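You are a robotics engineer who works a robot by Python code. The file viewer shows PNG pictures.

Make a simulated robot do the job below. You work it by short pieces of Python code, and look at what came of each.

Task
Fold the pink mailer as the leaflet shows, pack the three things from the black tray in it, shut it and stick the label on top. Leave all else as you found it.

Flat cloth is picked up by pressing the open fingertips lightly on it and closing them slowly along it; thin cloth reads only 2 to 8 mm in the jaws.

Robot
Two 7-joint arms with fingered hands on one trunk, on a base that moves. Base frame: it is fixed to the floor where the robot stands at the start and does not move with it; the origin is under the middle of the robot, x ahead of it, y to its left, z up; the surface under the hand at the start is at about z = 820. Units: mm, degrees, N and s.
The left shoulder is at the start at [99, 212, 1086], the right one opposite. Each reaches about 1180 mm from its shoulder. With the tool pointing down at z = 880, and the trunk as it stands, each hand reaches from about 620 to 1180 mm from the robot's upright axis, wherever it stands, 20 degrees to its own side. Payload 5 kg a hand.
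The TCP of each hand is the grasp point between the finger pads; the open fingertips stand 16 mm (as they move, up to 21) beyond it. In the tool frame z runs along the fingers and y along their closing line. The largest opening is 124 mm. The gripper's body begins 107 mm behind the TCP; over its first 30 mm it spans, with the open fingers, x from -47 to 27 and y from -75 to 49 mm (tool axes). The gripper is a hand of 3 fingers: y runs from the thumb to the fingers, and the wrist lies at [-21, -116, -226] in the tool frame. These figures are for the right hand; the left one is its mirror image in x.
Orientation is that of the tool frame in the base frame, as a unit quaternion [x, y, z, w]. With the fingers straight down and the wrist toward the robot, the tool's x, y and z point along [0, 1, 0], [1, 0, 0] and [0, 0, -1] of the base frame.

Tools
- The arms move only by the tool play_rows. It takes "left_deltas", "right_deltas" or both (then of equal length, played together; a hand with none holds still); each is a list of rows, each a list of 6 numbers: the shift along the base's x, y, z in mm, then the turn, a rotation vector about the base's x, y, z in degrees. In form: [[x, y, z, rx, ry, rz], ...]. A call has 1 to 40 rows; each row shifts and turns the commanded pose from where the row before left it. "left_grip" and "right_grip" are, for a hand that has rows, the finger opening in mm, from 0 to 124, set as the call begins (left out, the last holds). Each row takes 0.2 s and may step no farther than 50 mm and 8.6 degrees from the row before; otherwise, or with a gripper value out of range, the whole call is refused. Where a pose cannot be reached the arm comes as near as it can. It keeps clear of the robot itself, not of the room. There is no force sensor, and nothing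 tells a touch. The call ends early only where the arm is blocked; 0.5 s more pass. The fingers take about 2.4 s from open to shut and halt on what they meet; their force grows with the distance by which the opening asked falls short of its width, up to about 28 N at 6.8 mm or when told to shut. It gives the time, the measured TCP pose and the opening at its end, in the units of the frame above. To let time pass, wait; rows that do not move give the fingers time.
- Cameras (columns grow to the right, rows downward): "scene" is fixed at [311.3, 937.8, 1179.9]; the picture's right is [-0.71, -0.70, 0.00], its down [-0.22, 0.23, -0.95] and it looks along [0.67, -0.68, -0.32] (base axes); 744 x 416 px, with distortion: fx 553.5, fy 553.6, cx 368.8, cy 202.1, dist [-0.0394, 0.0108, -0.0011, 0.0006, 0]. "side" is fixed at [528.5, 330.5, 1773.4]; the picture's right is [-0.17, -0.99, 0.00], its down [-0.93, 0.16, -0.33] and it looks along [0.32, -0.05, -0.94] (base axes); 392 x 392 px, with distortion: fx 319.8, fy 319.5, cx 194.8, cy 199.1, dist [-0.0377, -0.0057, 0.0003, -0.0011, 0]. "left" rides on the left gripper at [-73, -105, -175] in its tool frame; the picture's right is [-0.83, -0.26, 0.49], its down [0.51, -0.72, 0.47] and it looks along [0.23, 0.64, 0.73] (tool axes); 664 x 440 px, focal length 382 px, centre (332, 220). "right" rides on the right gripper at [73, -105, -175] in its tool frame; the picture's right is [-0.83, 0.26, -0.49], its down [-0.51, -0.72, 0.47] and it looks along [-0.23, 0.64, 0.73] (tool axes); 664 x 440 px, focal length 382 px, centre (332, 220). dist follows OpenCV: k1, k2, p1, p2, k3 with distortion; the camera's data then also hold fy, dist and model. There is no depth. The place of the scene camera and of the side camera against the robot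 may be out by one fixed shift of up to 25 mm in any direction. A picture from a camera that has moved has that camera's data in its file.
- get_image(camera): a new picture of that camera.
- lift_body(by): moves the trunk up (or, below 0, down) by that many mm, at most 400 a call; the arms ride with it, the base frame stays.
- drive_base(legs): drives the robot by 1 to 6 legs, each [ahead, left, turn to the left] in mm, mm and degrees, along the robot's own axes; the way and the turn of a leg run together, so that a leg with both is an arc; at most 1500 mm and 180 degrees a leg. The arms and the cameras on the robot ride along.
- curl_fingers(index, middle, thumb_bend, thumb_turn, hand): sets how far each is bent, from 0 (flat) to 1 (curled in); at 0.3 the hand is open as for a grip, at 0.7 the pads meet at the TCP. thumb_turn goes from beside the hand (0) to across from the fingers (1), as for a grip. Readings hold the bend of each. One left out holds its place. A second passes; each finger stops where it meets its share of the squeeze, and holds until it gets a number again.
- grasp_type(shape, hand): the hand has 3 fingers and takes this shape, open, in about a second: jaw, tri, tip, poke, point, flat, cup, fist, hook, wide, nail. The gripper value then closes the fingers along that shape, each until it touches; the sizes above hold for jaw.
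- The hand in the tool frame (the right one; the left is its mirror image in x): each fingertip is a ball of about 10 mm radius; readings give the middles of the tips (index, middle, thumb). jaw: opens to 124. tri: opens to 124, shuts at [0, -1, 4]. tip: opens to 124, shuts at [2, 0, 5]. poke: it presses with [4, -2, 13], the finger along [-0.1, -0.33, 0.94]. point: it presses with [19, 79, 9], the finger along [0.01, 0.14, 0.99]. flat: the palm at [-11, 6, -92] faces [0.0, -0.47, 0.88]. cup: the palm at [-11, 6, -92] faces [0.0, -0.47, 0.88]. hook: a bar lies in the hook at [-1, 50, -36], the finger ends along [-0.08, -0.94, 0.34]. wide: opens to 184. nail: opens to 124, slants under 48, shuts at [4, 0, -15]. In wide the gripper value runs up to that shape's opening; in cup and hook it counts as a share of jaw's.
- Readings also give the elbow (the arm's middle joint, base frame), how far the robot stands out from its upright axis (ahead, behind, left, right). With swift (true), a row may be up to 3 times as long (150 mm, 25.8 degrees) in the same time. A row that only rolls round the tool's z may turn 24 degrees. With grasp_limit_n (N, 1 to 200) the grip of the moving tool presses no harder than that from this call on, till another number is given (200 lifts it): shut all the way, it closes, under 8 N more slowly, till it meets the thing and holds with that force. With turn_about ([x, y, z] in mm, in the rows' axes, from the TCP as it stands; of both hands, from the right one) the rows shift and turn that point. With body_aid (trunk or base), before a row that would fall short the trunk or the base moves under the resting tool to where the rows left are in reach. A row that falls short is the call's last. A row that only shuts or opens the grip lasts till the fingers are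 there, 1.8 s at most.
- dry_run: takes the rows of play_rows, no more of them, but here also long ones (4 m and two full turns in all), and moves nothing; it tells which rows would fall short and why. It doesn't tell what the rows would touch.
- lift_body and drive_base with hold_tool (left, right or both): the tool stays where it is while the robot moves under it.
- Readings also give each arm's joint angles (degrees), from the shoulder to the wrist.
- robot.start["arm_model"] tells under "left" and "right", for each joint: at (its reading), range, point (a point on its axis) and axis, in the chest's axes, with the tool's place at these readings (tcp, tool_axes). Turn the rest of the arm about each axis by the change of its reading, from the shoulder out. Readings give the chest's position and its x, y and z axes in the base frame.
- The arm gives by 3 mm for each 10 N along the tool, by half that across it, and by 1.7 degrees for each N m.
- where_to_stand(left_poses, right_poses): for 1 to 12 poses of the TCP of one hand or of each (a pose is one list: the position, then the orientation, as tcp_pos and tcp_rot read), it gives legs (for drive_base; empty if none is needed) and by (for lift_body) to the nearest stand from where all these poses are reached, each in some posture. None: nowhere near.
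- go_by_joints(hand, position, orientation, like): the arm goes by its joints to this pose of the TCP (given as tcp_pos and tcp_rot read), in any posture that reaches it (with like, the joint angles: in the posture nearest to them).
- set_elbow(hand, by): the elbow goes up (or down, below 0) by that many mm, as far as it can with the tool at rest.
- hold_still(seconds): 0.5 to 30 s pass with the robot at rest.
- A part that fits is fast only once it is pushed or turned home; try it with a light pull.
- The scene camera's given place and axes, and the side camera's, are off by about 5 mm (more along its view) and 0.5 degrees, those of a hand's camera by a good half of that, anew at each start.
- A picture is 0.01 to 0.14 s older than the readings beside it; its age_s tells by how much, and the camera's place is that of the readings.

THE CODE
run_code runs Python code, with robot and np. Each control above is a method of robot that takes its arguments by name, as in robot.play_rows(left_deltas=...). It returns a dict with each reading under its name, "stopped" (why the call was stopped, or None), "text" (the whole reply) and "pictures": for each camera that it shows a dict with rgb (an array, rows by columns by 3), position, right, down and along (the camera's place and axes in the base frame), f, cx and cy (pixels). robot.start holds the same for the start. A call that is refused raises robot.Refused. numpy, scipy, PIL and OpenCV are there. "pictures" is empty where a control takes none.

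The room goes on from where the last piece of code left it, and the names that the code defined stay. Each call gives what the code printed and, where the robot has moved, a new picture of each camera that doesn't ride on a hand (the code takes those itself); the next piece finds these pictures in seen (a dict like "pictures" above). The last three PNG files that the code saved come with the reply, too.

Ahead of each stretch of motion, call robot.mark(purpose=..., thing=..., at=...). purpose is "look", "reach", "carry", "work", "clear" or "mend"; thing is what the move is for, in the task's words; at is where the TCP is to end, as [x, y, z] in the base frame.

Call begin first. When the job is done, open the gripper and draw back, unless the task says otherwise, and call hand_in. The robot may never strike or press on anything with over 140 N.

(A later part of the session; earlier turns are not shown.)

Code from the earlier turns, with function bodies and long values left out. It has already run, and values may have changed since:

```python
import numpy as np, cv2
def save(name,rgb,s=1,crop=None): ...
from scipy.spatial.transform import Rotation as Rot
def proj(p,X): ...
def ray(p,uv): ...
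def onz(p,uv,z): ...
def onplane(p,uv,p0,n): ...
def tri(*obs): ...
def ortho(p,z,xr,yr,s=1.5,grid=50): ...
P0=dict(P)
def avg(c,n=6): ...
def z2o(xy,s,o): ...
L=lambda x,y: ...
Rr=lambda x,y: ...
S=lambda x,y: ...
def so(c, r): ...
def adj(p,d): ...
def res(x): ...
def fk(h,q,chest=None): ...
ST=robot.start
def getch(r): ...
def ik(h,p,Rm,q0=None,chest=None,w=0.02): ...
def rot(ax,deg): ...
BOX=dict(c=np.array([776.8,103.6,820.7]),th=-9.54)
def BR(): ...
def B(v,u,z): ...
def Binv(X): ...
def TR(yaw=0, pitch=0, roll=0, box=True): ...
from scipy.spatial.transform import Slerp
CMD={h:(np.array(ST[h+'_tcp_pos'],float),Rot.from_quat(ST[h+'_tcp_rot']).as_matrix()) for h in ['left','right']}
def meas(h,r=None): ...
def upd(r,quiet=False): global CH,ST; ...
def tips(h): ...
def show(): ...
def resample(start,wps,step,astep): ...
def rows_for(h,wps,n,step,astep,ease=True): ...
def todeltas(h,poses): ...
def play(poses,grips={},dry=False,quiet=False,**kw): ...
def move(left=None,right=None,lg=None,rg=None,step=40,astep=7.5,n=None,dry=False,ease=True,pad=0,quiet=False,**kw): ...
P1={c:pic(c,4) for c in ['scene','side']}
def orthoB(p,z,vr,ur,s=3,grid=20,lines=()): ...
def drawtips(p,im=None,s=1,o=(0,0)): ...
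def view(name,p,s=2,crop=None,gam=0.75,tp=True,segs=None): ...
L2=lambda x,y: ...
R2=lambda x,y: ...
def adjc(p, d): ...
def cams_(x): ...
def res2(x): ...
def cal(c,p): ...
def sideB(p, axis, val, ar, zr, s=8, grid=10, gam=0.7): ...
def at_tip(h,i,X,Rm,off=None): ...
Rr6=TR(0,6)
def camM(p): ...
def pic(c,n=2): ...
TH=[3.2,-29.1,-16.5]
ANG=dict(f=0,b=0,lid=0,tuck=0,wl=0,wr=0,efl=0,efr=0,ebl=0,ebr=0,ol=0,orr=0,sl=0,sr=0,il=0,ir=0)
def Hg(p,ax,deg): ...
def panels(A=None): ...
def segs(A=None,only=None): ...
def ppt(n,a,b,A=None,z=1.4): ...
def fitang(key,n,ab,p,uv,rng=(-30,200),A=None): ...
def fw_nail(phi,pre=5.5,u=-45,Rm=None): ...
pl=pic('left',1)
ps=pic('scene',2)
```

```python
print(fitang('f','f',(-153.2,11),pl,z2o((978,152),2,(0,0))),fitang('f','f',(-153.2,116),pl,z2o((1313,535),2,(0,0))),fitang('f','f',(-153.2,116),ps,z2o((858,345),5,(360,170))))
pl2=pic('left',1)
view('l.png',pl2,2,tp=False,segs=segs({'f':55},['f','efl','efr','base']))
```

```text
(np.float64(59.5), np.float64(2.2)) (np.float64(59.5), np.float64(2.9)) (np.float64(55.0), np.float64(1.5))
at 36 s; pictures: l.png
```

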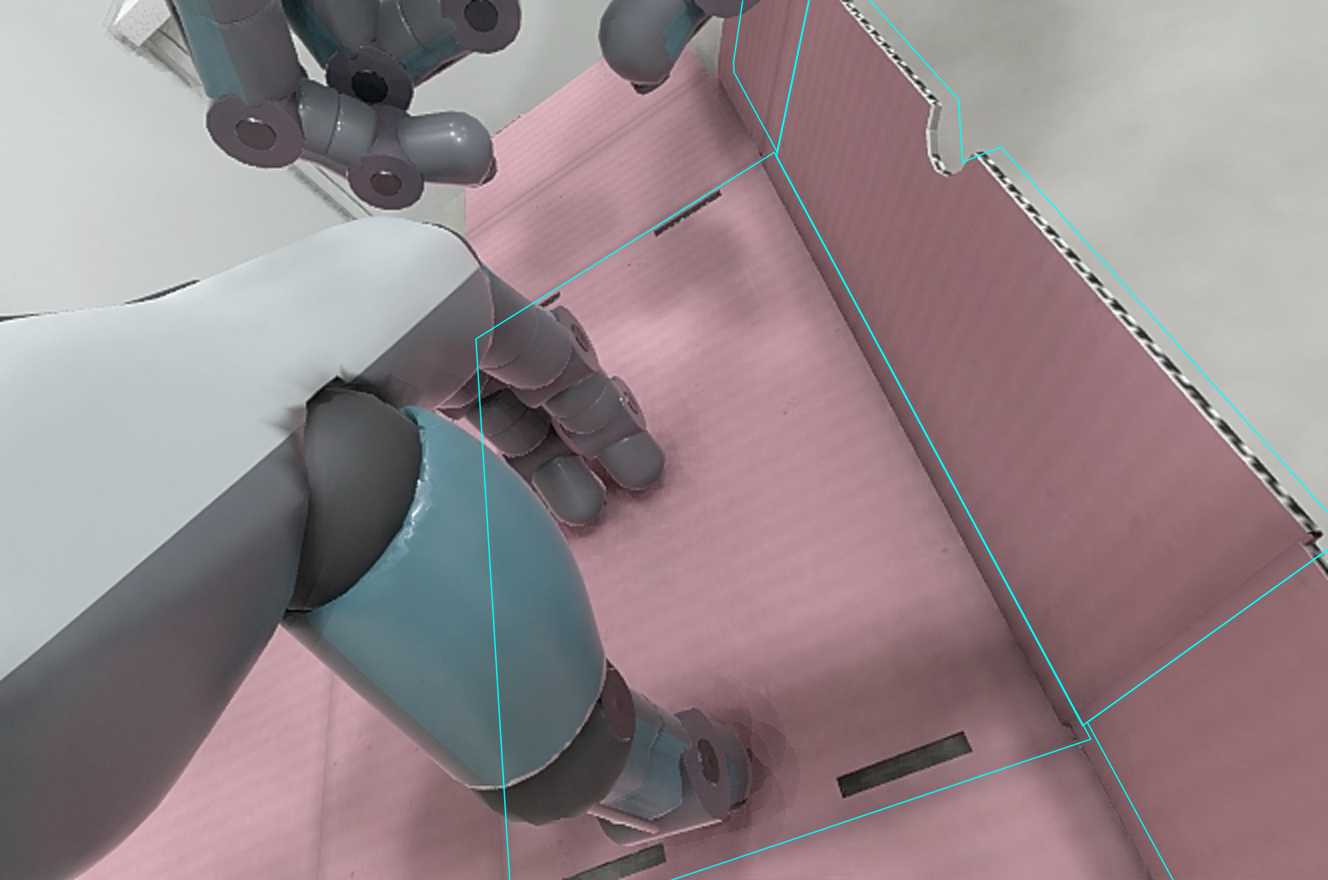

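```python
def fw_push(phi,r=61,u=-65,d=12.6):
    a=np.radians(phi); return at_tip('right',2,(-78-r*np.cos(a)-d*np.sin(a),u,1.2+r*np.sin(a)-d*np.cos(a)),Rr6,off=TH)
def th(v,u,z): return at_tip('right',2,(v,u,z),Rr6,off=TH)
robot.mark(purpose='reach',thing='front wall of the pink mailer',at=fw_push(52)[0].round().tolist())
HL=TR(-88,0)
move([(B(8,51,24),TR(-85,0)),(B(22,51,28),HL),(B(36,51,24),HL),(B(36,51,15.3),HL)],[th(-118,-62,90),th(-141,-65,68),th(-136,-65,50),fw_push(52)],n=9,quiet=True)
robot.mark(purpose='work',thing='front wall of the pink mailer',at=fw_push(150)[0].round().tolist())
move(None,[fw_push(a,d=12.6+1.2*min(1,max(0,(a-90)/40))) for a in range(60,151,10)],n=11)
pl=pic('left',1); ps=pic('scene',2)
view('l.png',pl,2,tp=False,segs=segs({'f':150},['f','efl','efr','base'])); view('a.png',ps,5,(360,170,650,320),tp=False,segs=segs({'f':150},['f','efl','efr','base','il']))
```

```text
t 41.1
left box [34.1 49.9 18.8] err [-1.9 -1.1  3.5] [-0.4 -0.2  0.1] w 81.0 tips [[27.5, 0.7, 13.9], [50.7, 2.3, 14.6], [32.5, 101.4, 14.5]] elb [419.2, 357.9, 1040.6] q [71.0, 20.0, -36.0, 58.0, 76.0, -90.0, -80.0]
right box [ -2.2 -67.   34.1] err [-0.7  1.2  3.8] [0.1 0.2 0.2] w 38.2 tips [[24.1, -62.3, 52.0], [-11.6, -79.4, 90.9], [-33.6, -65.0, 47.9]] elb [370.7, -313.1, 963.3] q [60.0, 16.0, -54.0, 96.0, 4.0, -88.0, 62.0]
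at 41 s; pictures: scene, side, l.png, a.png
```

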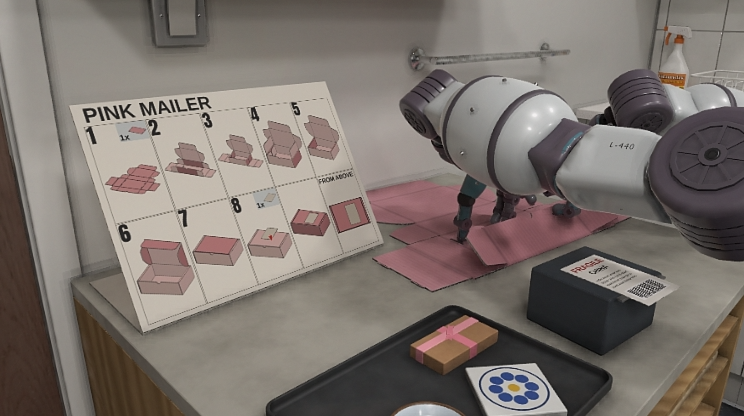

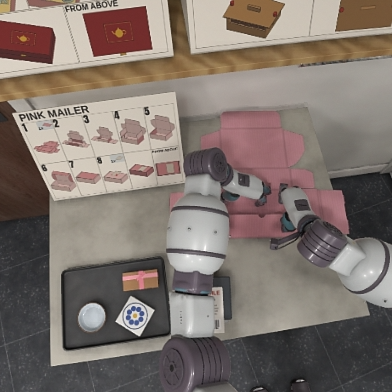

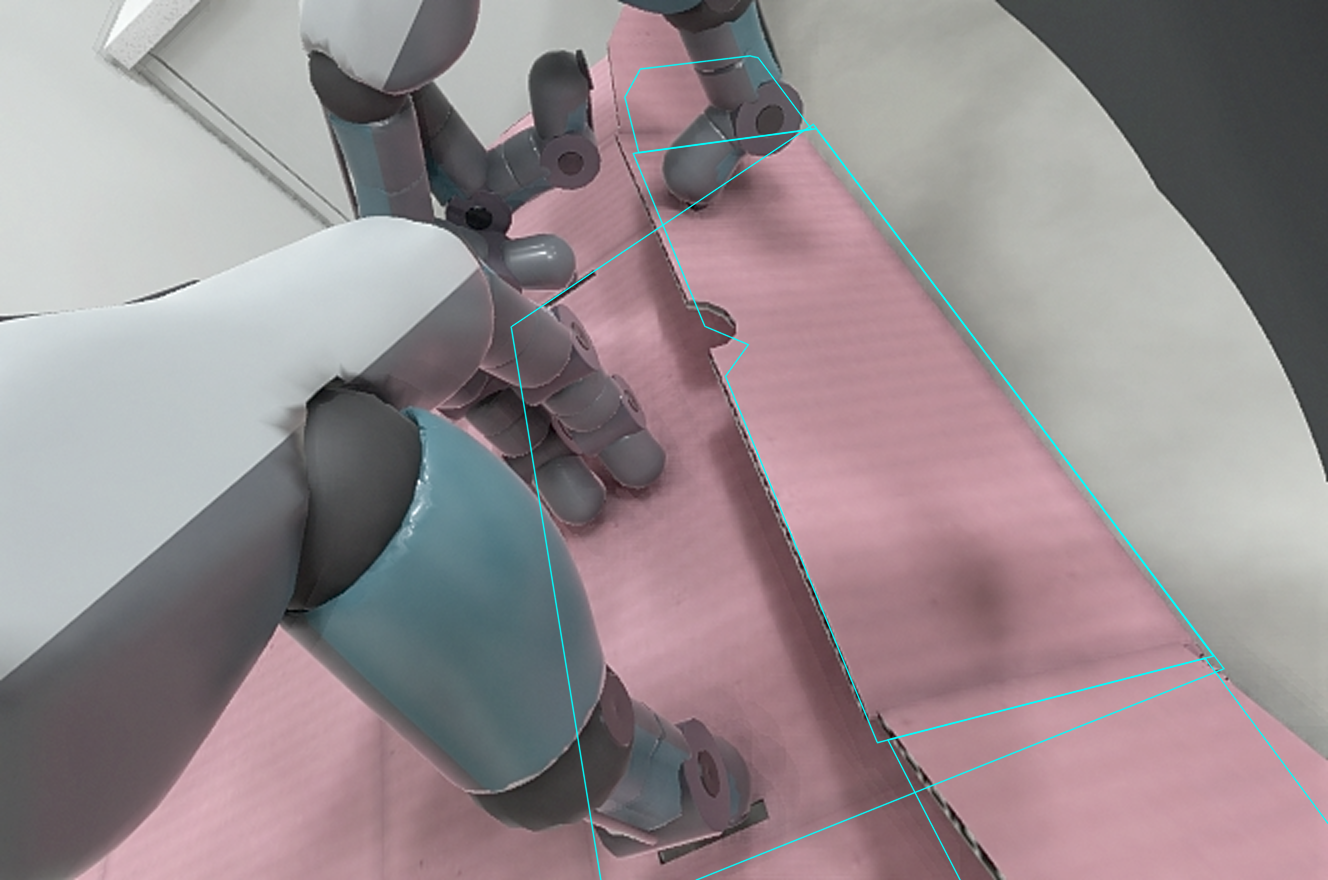

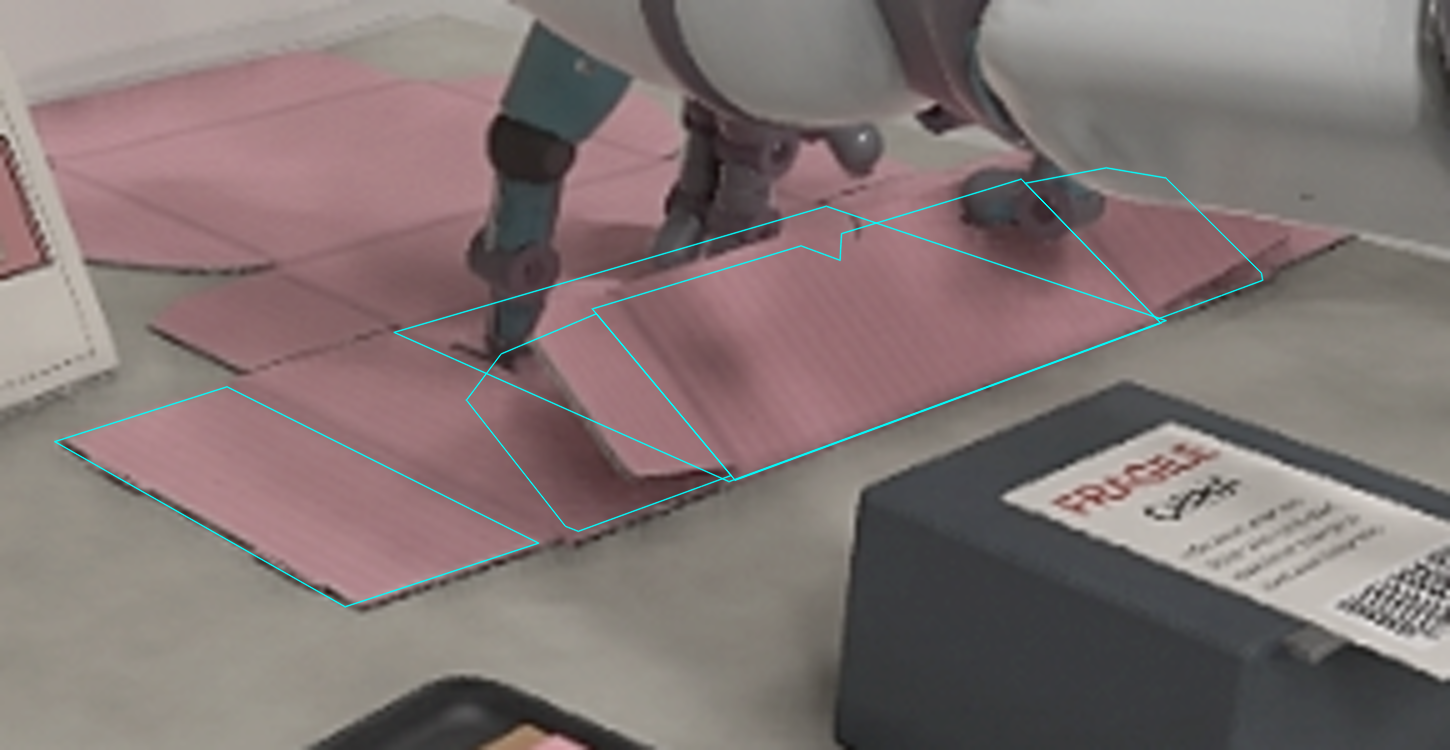

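```python
print(fitang('f','f',(-153.2,11),pl,z2o((711,349),2,(0,0))),fitang('f','f',(-153.2,116),ps,z2o((622,283),5,(360,170))))
robot.mark(purpose='clear',thing='front wall of the pink mailer',at=fw_push(72,r=66)[0].round().tolist())
move(None,[fw_push(a,r=66) for a in range(140,71,-10)]+[fw_push(72,r=66)],n=7,pad=1)
pl=pic('left',1); ps=pic('scene',2)
view('l.png',pl,2,tp=False,segs=segs({'f':85},['f','efl','efr','base'])); view('a.png',ps,5,(360,170,650,320),tp=False,segs=segs({'f':85},['f','efl','efr','base','il']))
```

```text
(np.float64(143.5), np.float64(8.8)) (np.float64(137.0), np.float64(1.3))
t 43.1
left box [34.8 50.1 18.6] err [-1.2 -0.9  3.3] [-0.1 -0.1  0.2] w 82.7 tips [[28.8, 0.3, 13.8], [53.3, 0.9, 13.2], [33.2, 101.7, 14.5]] elb [423.6, 362.2, 1043.7] q [71.0, 20.0, -36.0, 58.0, 76.0, -90.0, -80.0]
right box [-78.2 -69.1  46.2] err [ 1.5 -0.9 -0.5] [ 0.1 -0.1 -0. ] w 37.1 tips [[-52.1, -64.5, 64.3], [-88.0, -81.5, 103.0], [-108.8, -66.0, 60.3]] elb [346.8, -323.5, 948.0] q [57.0, 17.0, -57.0, 107.0, 1.0, -95.0, 65.0]
at 43 s; pictures: scene, side, l.png, a.png
```

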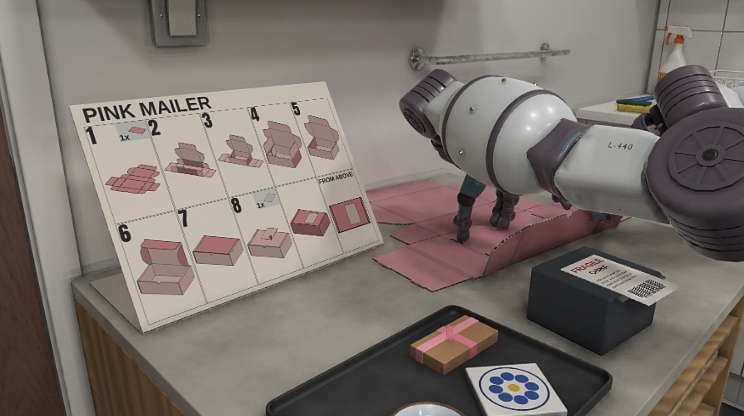

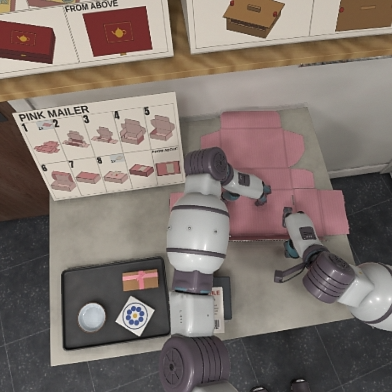

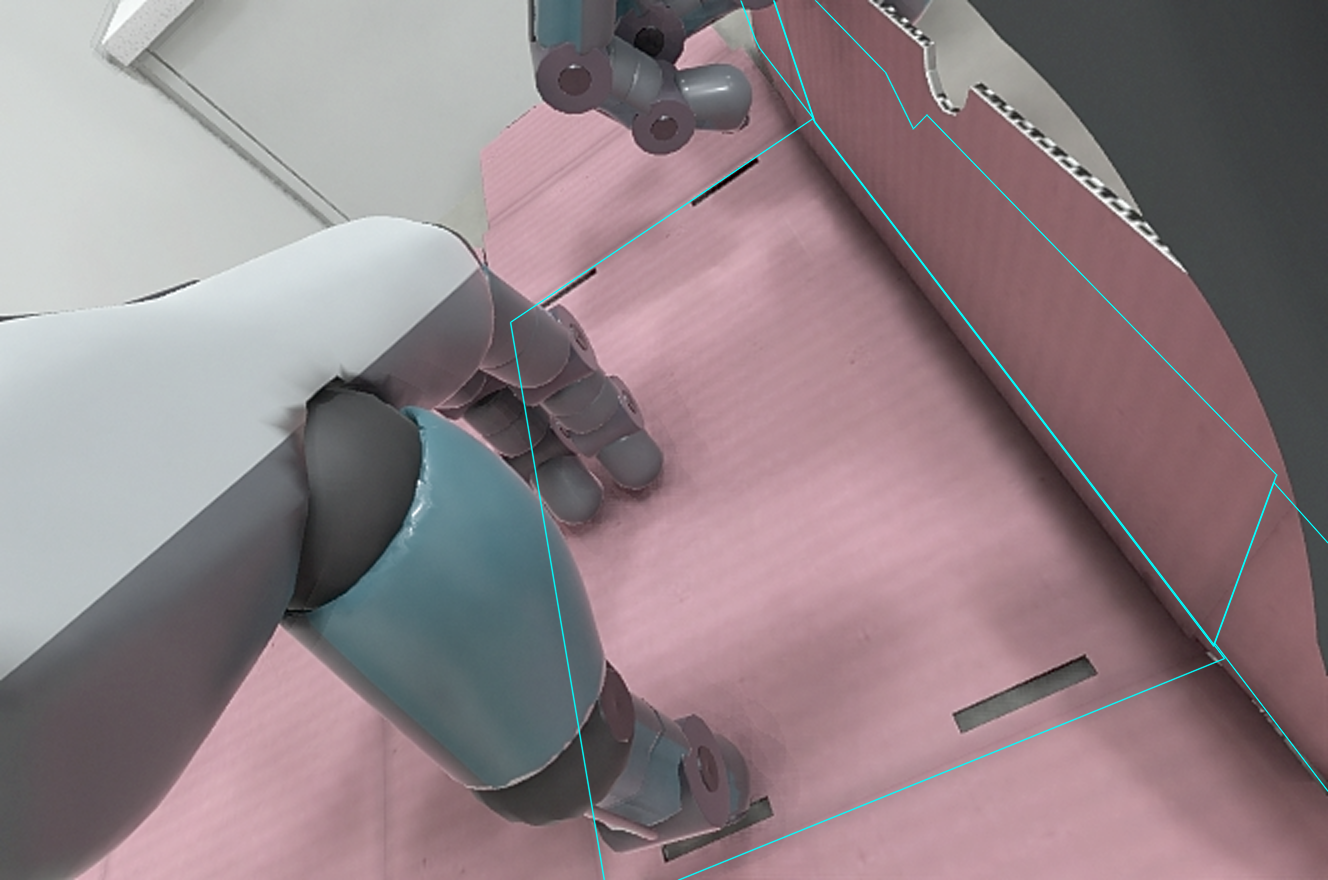

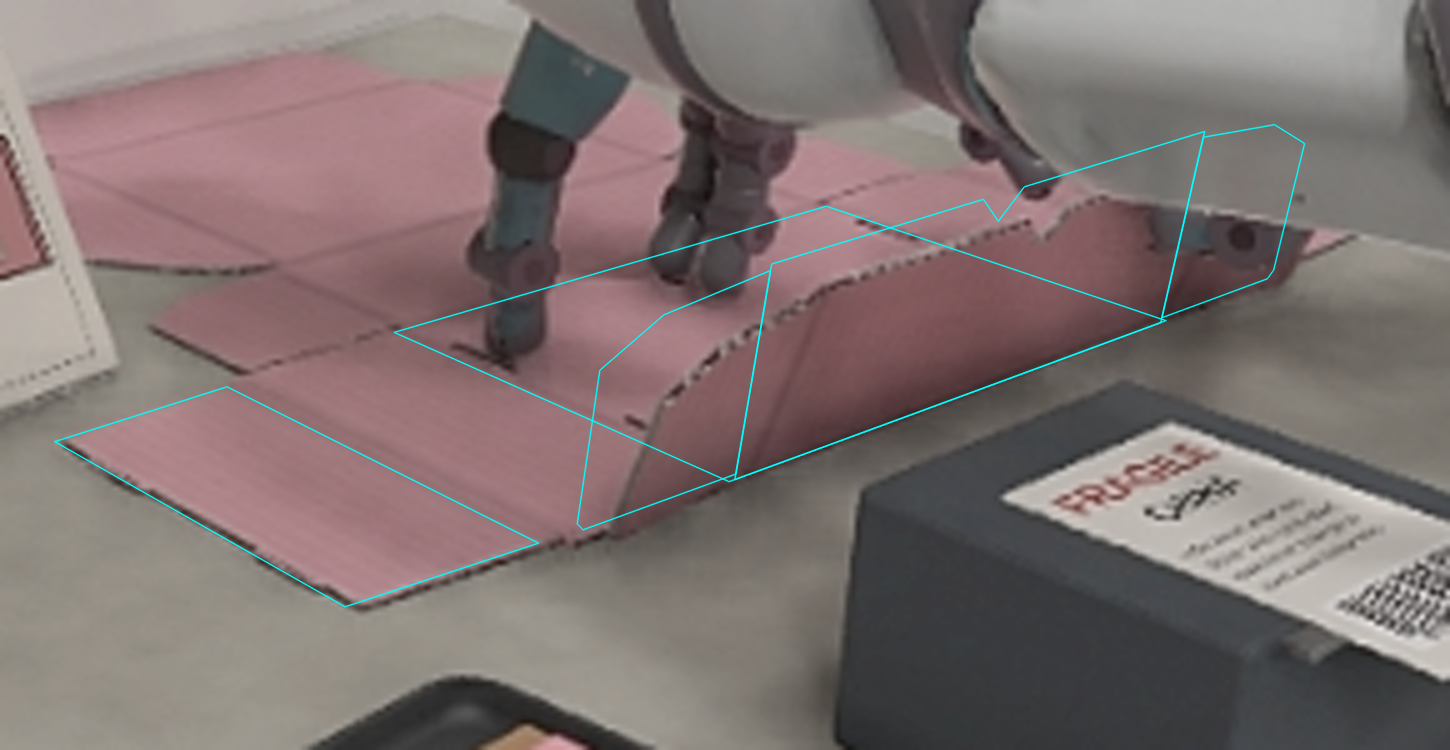

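```python
pr=pic('right',2); pd=pic('side',3)
print(fitang('f','f',(-153.2,11),pl,z2o((976,86),2,(0,0))),fitang('f','f',(-153.2,116),ps,z2o((826,288),5,(360,170))))
print(fitang('efl','efl',(-134.8,188),ps,z2o((662,402),5,(360,170)),rng=(-60,60),A={'f':73}))
view('r.png',pr,2,tp=True,segs=segs({'f':73},['f','efl','efr','base']))
view('a.png',pd,6,(160,100,370,280),tp=False,segs=segs({'f':73}))
```

```text
(np.float64(76.0), np.float64(2.0)) (np.float64(70.0), np.float64(1.8))
(np.float64(-8.5), np.float64(2.1))
at 43 s; pictures: r.png, a.png
```

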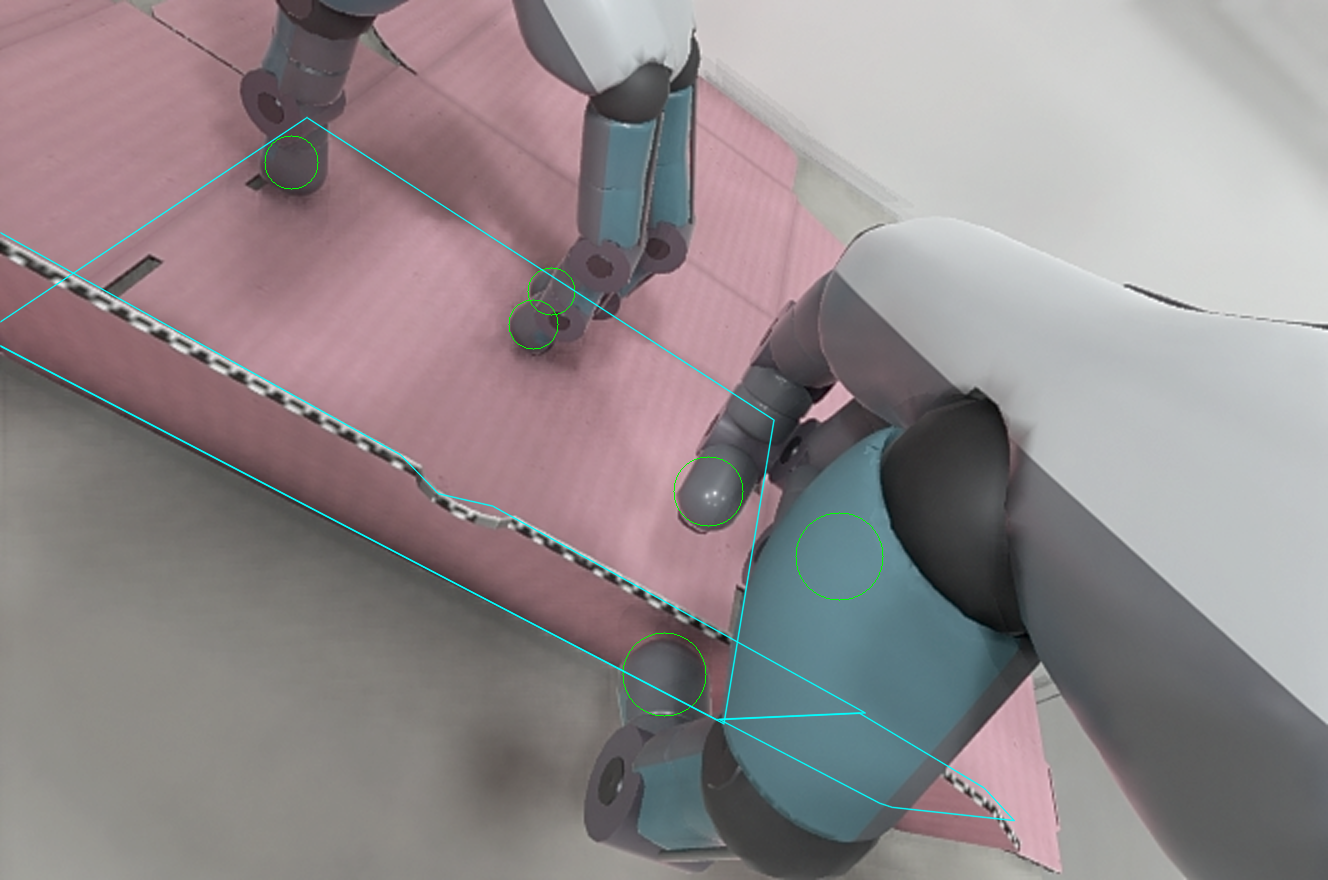

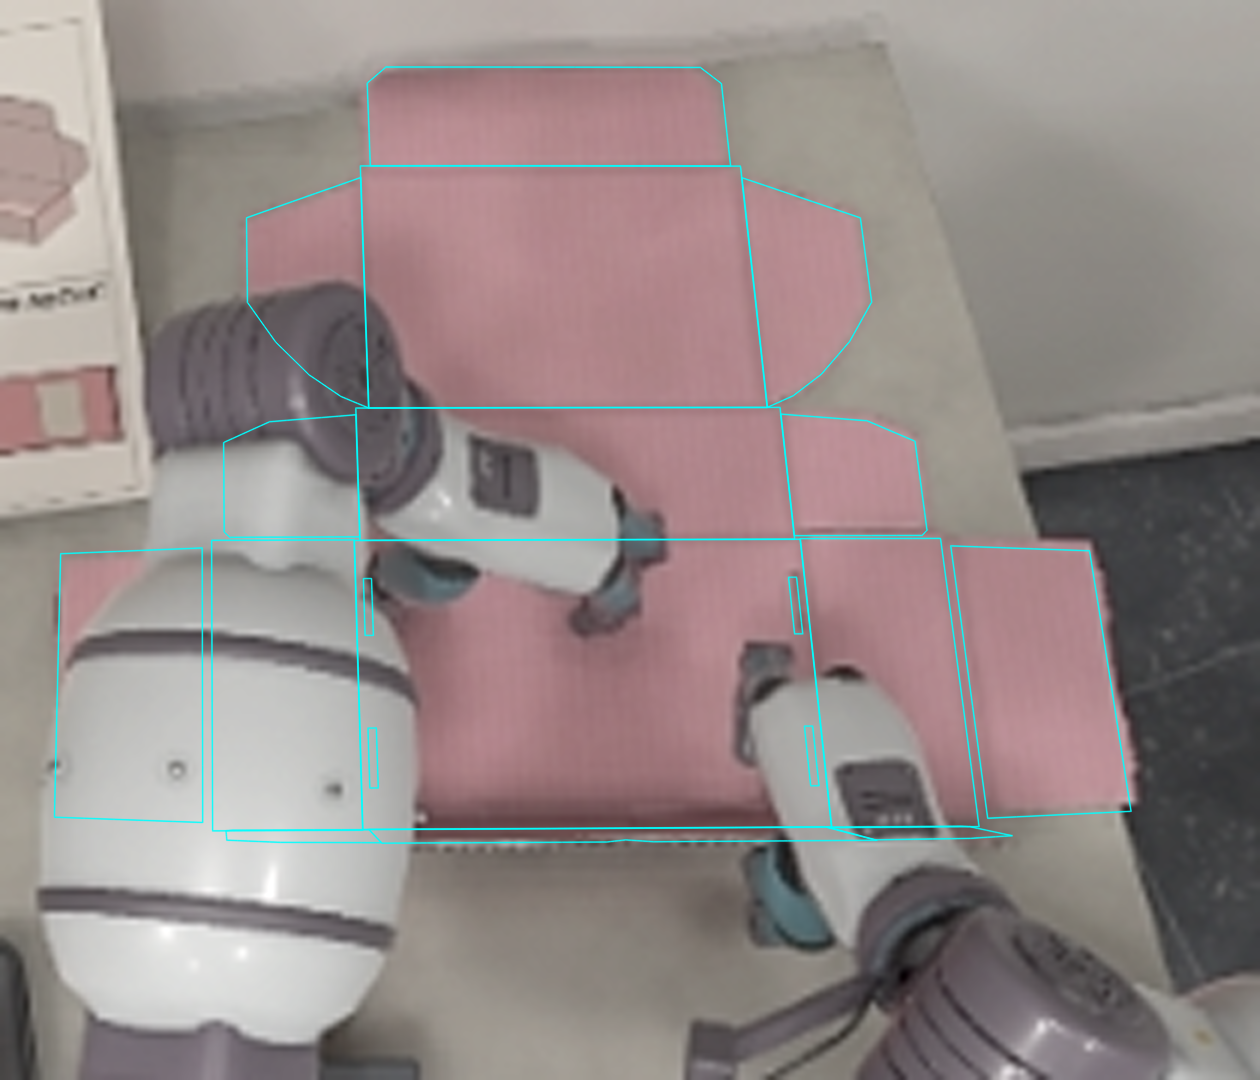

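```python
pl_old=pl
move(None,[th(-122,-68,62),th(-127,-72,76)],n=3,pad=1,quiet=True)
pl=pic('left',1); ps=pic('scene',2)
save('l.png',np.hstack([cv2.resize(q['rgb'][:200,380:],None,fx=2.4,fy=2.4,interpolation=cv2.INTER_CUBIC) for q in (pl_old,pl)]))
```

```text
at 44 s; pictures: scene, side, l.png
```

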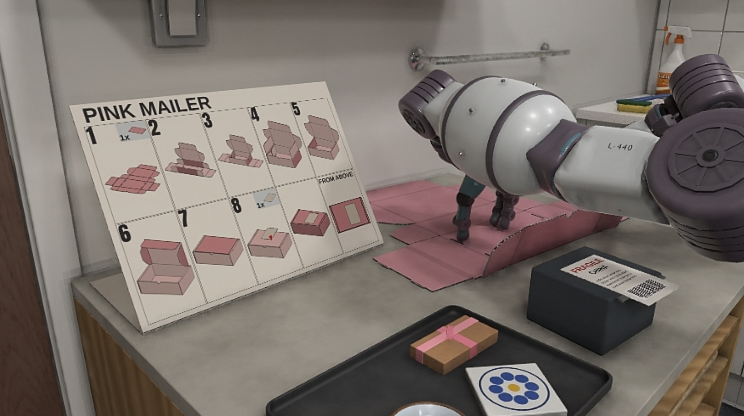

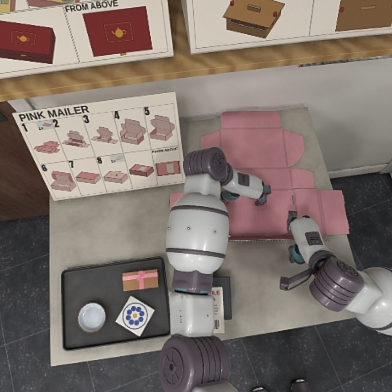

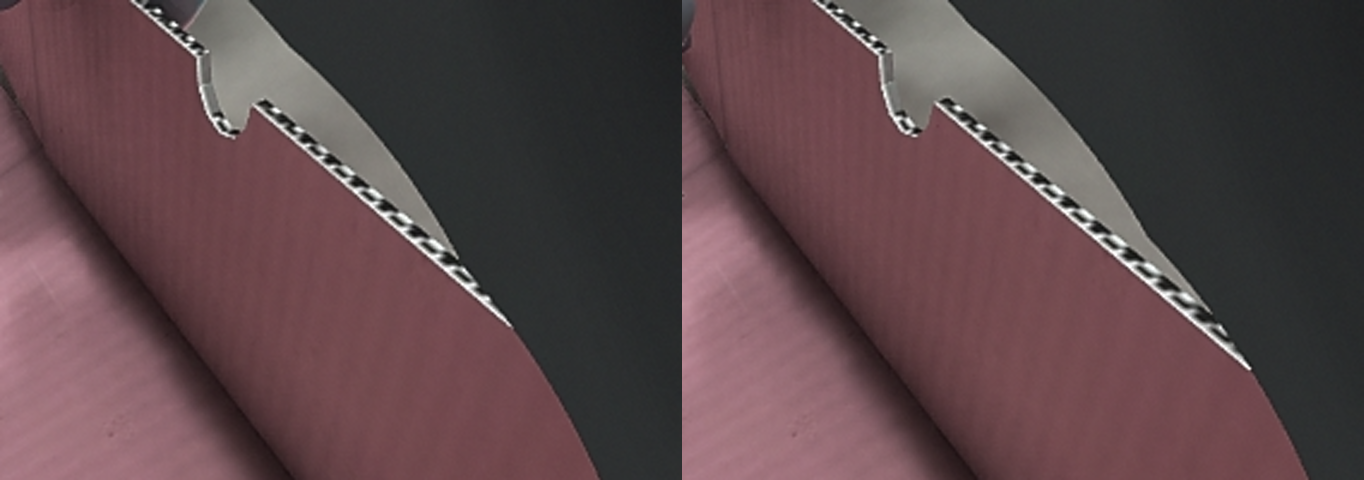

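```python
sd1=cal('side',P1['side']) if False else P1['side']; sc1=P1['scene']
p0r=cal('right',P0['right'])
print('table right edge',[onz(p0r,z2o(q,3,(0,0)),820).round(0) for q in [(1178,286),(1110,470),(1003,775)]],[onz(sd1,z2o(q,3.4,(0,0)),820).round(0) for q in [(1046,366),(1256,1071),(175,1244)]])
view('a.png',sc1,6,(500,225,720,370),tp=False); view('b.png',sd1,9,(165,262,250,345),tp=False)
def orient(z,x):
    z=np.array(z,float); z/=np.linalg.norm(z); x=np.array(x,float); x-=z*(x@z); x/=np.linalg.norm(x)
    return BR()@np.array([x,np.cross(z,x),z]).T
def bw_R(phi,gam,lean):
    # finger along +u, dipped by gam toward the hinge within the wall's plane, leaning into the face by lean
    a=np.radians(phi); rh=np.array([np.cos(a),0,np.sin(a)]); nin=np.array([-np.sin(a),0,np.cos(a)]); g=np.radians(gam); l=np.radians(lean)
    z=(np.array([0,1,0])*np.cos(g)-rh*np.sin(g))*np.cos(l)+nin*np.sin(l); return orient(z,nin)
PT=np.array([19,78,0.])
def bw_pose(phi,r,u,Rm,d=11.5):
    a=np.radians(phi); return at_tip('right',0,(78+r*np.cos(a)+d*np.sin(a),u,1.2+r*np.sin(a)-d*np.cos(a)),Rm,off=PT)
B_old=dict(BOX); BOX['c']=np.array([715,12,820.])
q=None
for name,ps_ in [('under',at_tip('right',0,(240,-155,-15),bw_R(0,10,0),off=PT)),('up',at_tip('right',0,(235,-140,45),bw_R(15,15,0),off=PT)),('30',bw_pose(30,140,-90,bw_R(30,25,5))),('55',bw_pose(55,90,-90,bw_R(55,40,12))),('85',bw_pose(85,62,-90,bw_R(85,50,18))),('138',bw_pose(138,60,-85,bw_R(105,55,20)))]:
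    q,e,pts=ik('right',ps_[0],ps_[1],q); print(name,ps_[0].round(0),q.round(0),round(e,1),'elb',pts[3].round(0),'wr',pts[5].round(0),pts[6].round(0))
BOX.update(B_old)
```

```text
table right edge [array([1125., -165.,  820.]), array([ 971., -160.,  820.]), array([ 809., -157.,  820.])] [array([1125., -164.,  820.]), array([ 427., -145.,  820.]), array([449., 752., 820.])]
under [ 848. -181.  786.] [ 55.   5.  27.  38.  83. -75. -19.] 0.0 elb [ 350. -269.  937.] wr [ 733. -408.  765.] [ 766. -364.  765.]
up [ 853. -174.  827.] [ 60.   6.  26.  32.  86. -82. -34.] 0.0 elb [ 380. -278.  966.] wr [ 766. -411.  793.] [ 794. -364.  798.]
30 [ 845. -133.  829.] [ 72.   9.  23.   9.  86. -89. -56.] 12.4 elb [ 441. -299. 1042.] wr [ 801. -381.  797.] [ 819. -329.  805.]
55 [ 809. -143.  827.] [  75.   10.   13.    9.   82. -101.  -74.] 21.7 elb [ 455. -305. 1067.] wr [ 828. -392.  844.] [ 830. -337.  846.]
85 [ 797. -150.  826.] [  73.   10.    6.   21.   77. -104.  -90.] 0.0 elb [ 449. -299. 1055.] wr [ 856. -386.  903.] [ 850. -332.  893.]
138 [ 761. -143.  826.] [  56.    9.    6.   59.   75. -103.  -87.] 0.0 elb [ 356. -289.  946.] wr [ 792. -364.  949.] [ 790. -312.  931.]
at 44 s; pictures: a.png, b.png
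```

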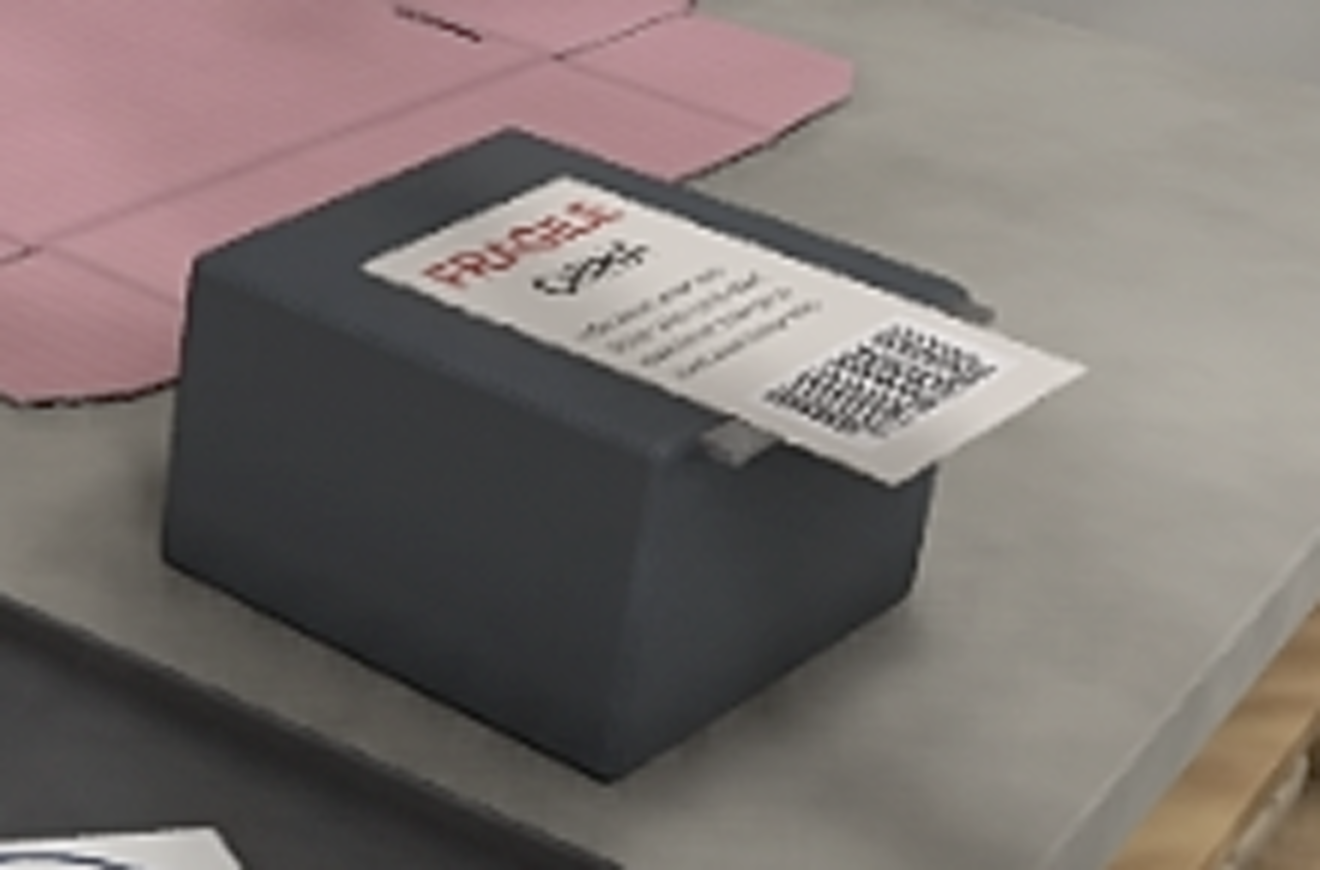

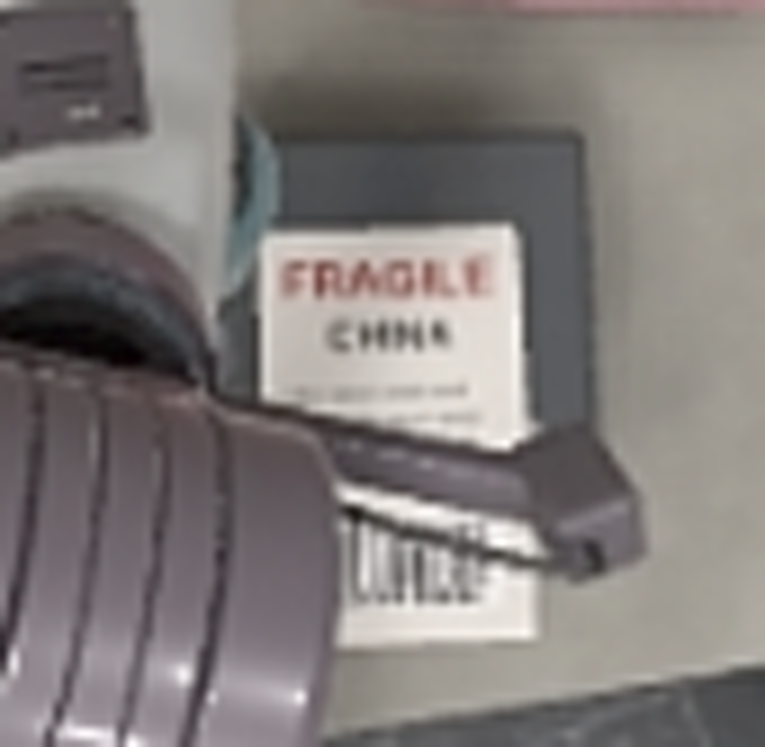

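```python
p0l=cal('left',P0['left'])
Sx=lambda x,y:z2o((x,y),6,(500,225)); Dx=lambda x,y:z2o((x,y),9,(165,262)); Lx=lambda x,y:z2o((x,y),1.5,(0,0))
LAB={}
for n,o in dict(FL=[(sc1,Sx(362,267)),(sd1,Dx(259,231)),(p0l,Lx(664,561))],FR=[(sc1,Sx(568,177)),(sd1,Dx(517,224)),(p0l,Lx(838,513))],NR=[(sc1,Sx(1088,368)),(sd1,Dx(538,637))],bFR=[(sc1,Sx(512,126)),(sd1,Dx(584,133)),(p0l,Lx(860,439))],bFL=[(sc1,Sx(197,258)),(p0l,Lx(609,520))]).items():
    X,e=tri(*o); LAB[n]=X; print(n,X.round(1),np.round(e,1))
print('NL',onz(sc1,Sx(893,487),LAB['NR'][2]))
for q in [(162,560),(608,783),(912,597)]: print(onz(sc1,Sx(*q),820))
for q in [(735,466),(995,320)]: print('bar',onz(sc1,Sx(*q),LAB['NR'][2]-4))
view('a.png',pic('side',3),4,(100,290,392,392),tp=False)
```

```text
FL [585.1 334.9 894.9] [0.5 0.6 2.7]
FR [573.6 259.7 895.7] [0.5 0.6 3.8]
NR [461.3 276.9 895.1] [0.1 0.1]
bFR [596.8 234.5 893.4] [0.9 0.4 3.8]
bFL [613.6 350.9 892.9] [0.8 1.5]
NL [471.92 354.1  895.06]
[615.57 349.74 820.  ]
[509.52 365.34 820.  ]
[491.25 250.25 820.  ]
bar [498.41 358.52 891.06]
bar [483.92 257.74 891.06]
at 44 s; pictures: a.png
```

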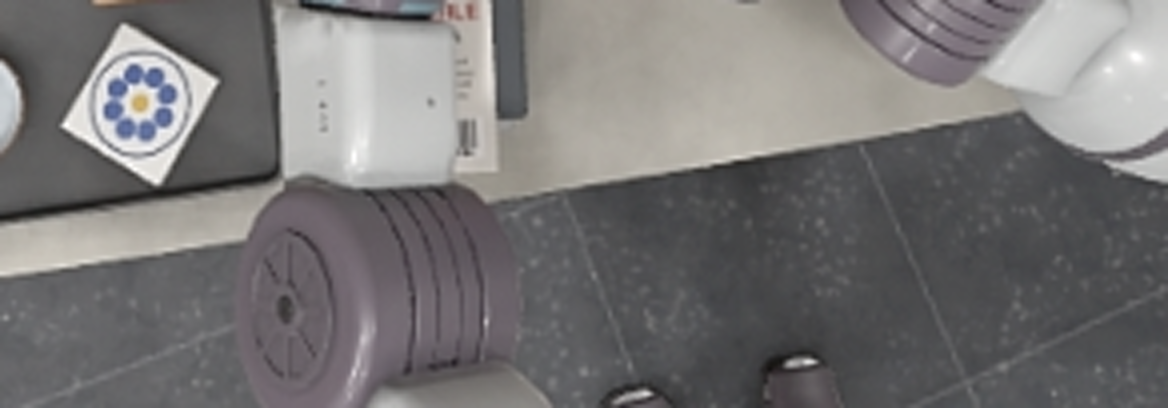

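```python
def bw_R2(phi,d):
    a=np.radians(phi); return orient(d,[-np.sin(a),0,np.cos(a)])
tgt=np.array([710,12,820.]); shift=tgt-BOX['c']
B_old=dict(BOX); BOX['c']=tgt.copy(); q=None
Rpre=bw_R2(0,(0.1,.86,-.5))
plan=[('pre',at_tip('right',0,(240,-205,30),Rpre,off=PT)),('under',at_tip('right',0,(240,-150,-28),Rpre,off=PT)),('up',at_tip('right',0,(235,-135,35),bw_R2(10,(.05,.86,-.5)),off=PT)),('30',bw_pose(30,130,-100,bw_R2(30,(-.05,.8,-.58)))),('55',bw_pose(55,85,-92,bw_R2(55,(-.18,.7,-.69)))),('85',bw_pose(85,62,-90,bw_R2(85,(-.3,.6,-.74)))),('138',bw_pose(138,60,-85,bw_R2(100,(-.3,.5,-.8))))]
for name,ps_ in plan:
    q,e,pts=ik('right',ps_[0],ps_[1],q); print(name,ps_[0].round(0),q.round(0),round(e,1),'elb',pts[3].round(0),'wr',pts[5].round(0),pts[6].round(0))
pre=plan[0][1]; BOX.update(B_old)
lw=[(CMD['left'][0]+shift,CMD['left'][1])]
Rmid=Slerp([0,1],Rot.from_matrix([CMD['right'][1],pre[1]]))([.12,.6]).as_matrix()
rw=[(CMD['right'][0]+[-5,-40,45],Rmid[0]),(np.array([770,-190,930.]),Rmid[1]),pre]
move(lw,rw,dry=True)
```

```text
pre [ 835. -218.  834.] [ 38.  19.  -3.  82.  63. -46.  23.] 0.0 elb [ 225. -370.  890.] wr [ 666. -383.  928.] [ 708. -356.  906.]
under [ 844. -163.  776.] [ 39.  15.  -5.  76.  63. -41.  18.] 0.0 elb [ 232. -330.  880.] wr [ 675. -329.  870.] [ 717. -301.  848.]
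up [ 844. -161.  825.] [ 41.  16.  -4.  76.  74. -45.   0.] 0.0 elb [ 246. -339.  889.] wr [ 689. -348.  900.] [ 730. -315.  884.]
30 [ 830. -149.  828.] [ 46.  14.  -1.  67.  89. -59. -37.] 0.0 elb [ 282. -330.  905.] wr [ 723. -371.  892.] [ 755. -327.  882.]
55 [ 804. -155.  830.] [ 54.  16.  -4.  56.  95. -80. -63.] 0.0 elb [ 337. -343.  946.] wr [ 775. -396.  908.] [ 790. -344.  898.]
85 [ 792. -153.  829.] [ 66.  15. -10.  38.  94. -97. -83.] 0.0 elb [ 405. -331. 1008.] wr [ 836. -387.  919.] [ 833. -333.  907.]
138 [ 752. -142.  823.] [ 61.  17. -13.  50.  92. -99. -82.] 0.0 elb [ 375. -340.  979.] wr [ 816. -360.  937.] [ 808. -309.  920.]
every row is in reach
left fingertips at the last pose, as now bent (base frame): [[740.0, 9.0, 831.0], [763.0, 5.0, 831.0], [761.0, 107.0, 833.0]]
right fingertips at the last pose, as now bent (base frame): [[860.0, -237.0, 844.0], [817.0, -270.0, 852.0], [804.0, -223.0, 845.0]]
at 44 s; pictures: scene, side
```

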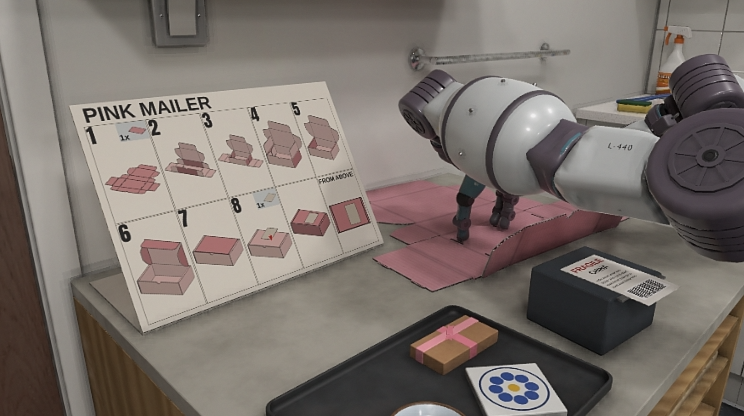

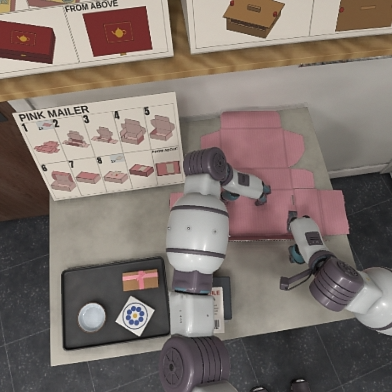

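```python
robot.mark(purpose='work',thing='pink mailer, slid to the table edge',at=lw[0][0].round().tolist())
n=15
pr_=rows_for('right',rw,n,40,7.5); pl_=[CMD['left']]*2+rows_for('left',lw,n-2,40,7.5)
play({'left':pl_,'right':pr_},quiet=True)
BOX['c']=tgt.copy()
upd(robot.grasp_type(shape='point',hand='right')); print(ST['right_fingertips'],ST['right_bend'])
pl,pr,ps,pd=pic('left',1),pic('right',2),pic('scene',3),pic('side',3)
ANG.update(f=73,efl=-8,efr=-8)
view('r.png',pr,2,segs=segs()); view('a.png',pd,5,(140,100,392,340),segs=segs()); view('b.png',ps,4,(400,120,744,340),segs=segs())
```

```text
t 49.3
left box [37.2 51.7 17.7] err [1.2 0.7 2.4] [-0.4 -0.3  0.1] w 81.3 tips [[31.0, 1.9, 13.0], [53.8, 1.4, 13.0], [34.4, 101.9, 13.2]] elb [391.3, 353.5, 1001.4] q [65.0, 20.0, -37.0, 74.0, 74.0, -88.0, -67.0]
right box [ 164.2 -204.4   13.2] err [ 2.8  1.  -0.3] [-0.2  0.1 -0. ] w 0.0 tips [[244.1, -204.4, 29.3], [147.9, -266.8, 35.0], [201.8, -225.6, 50.5]] elb [237.7, -482.3, 955.9] q [44.0, 36.0, -27.0, 82.0, 75.0, -29.0, 34.0]
[[18.6, 79.3, -0.1], [-13.3, -9.0, -66.2], [23.8, 39.8, -33.2]] [0.27, 0.98, 1.0, 0.66]
at 49 s; pictures: scene, side, r.png, a.png, b.png
```

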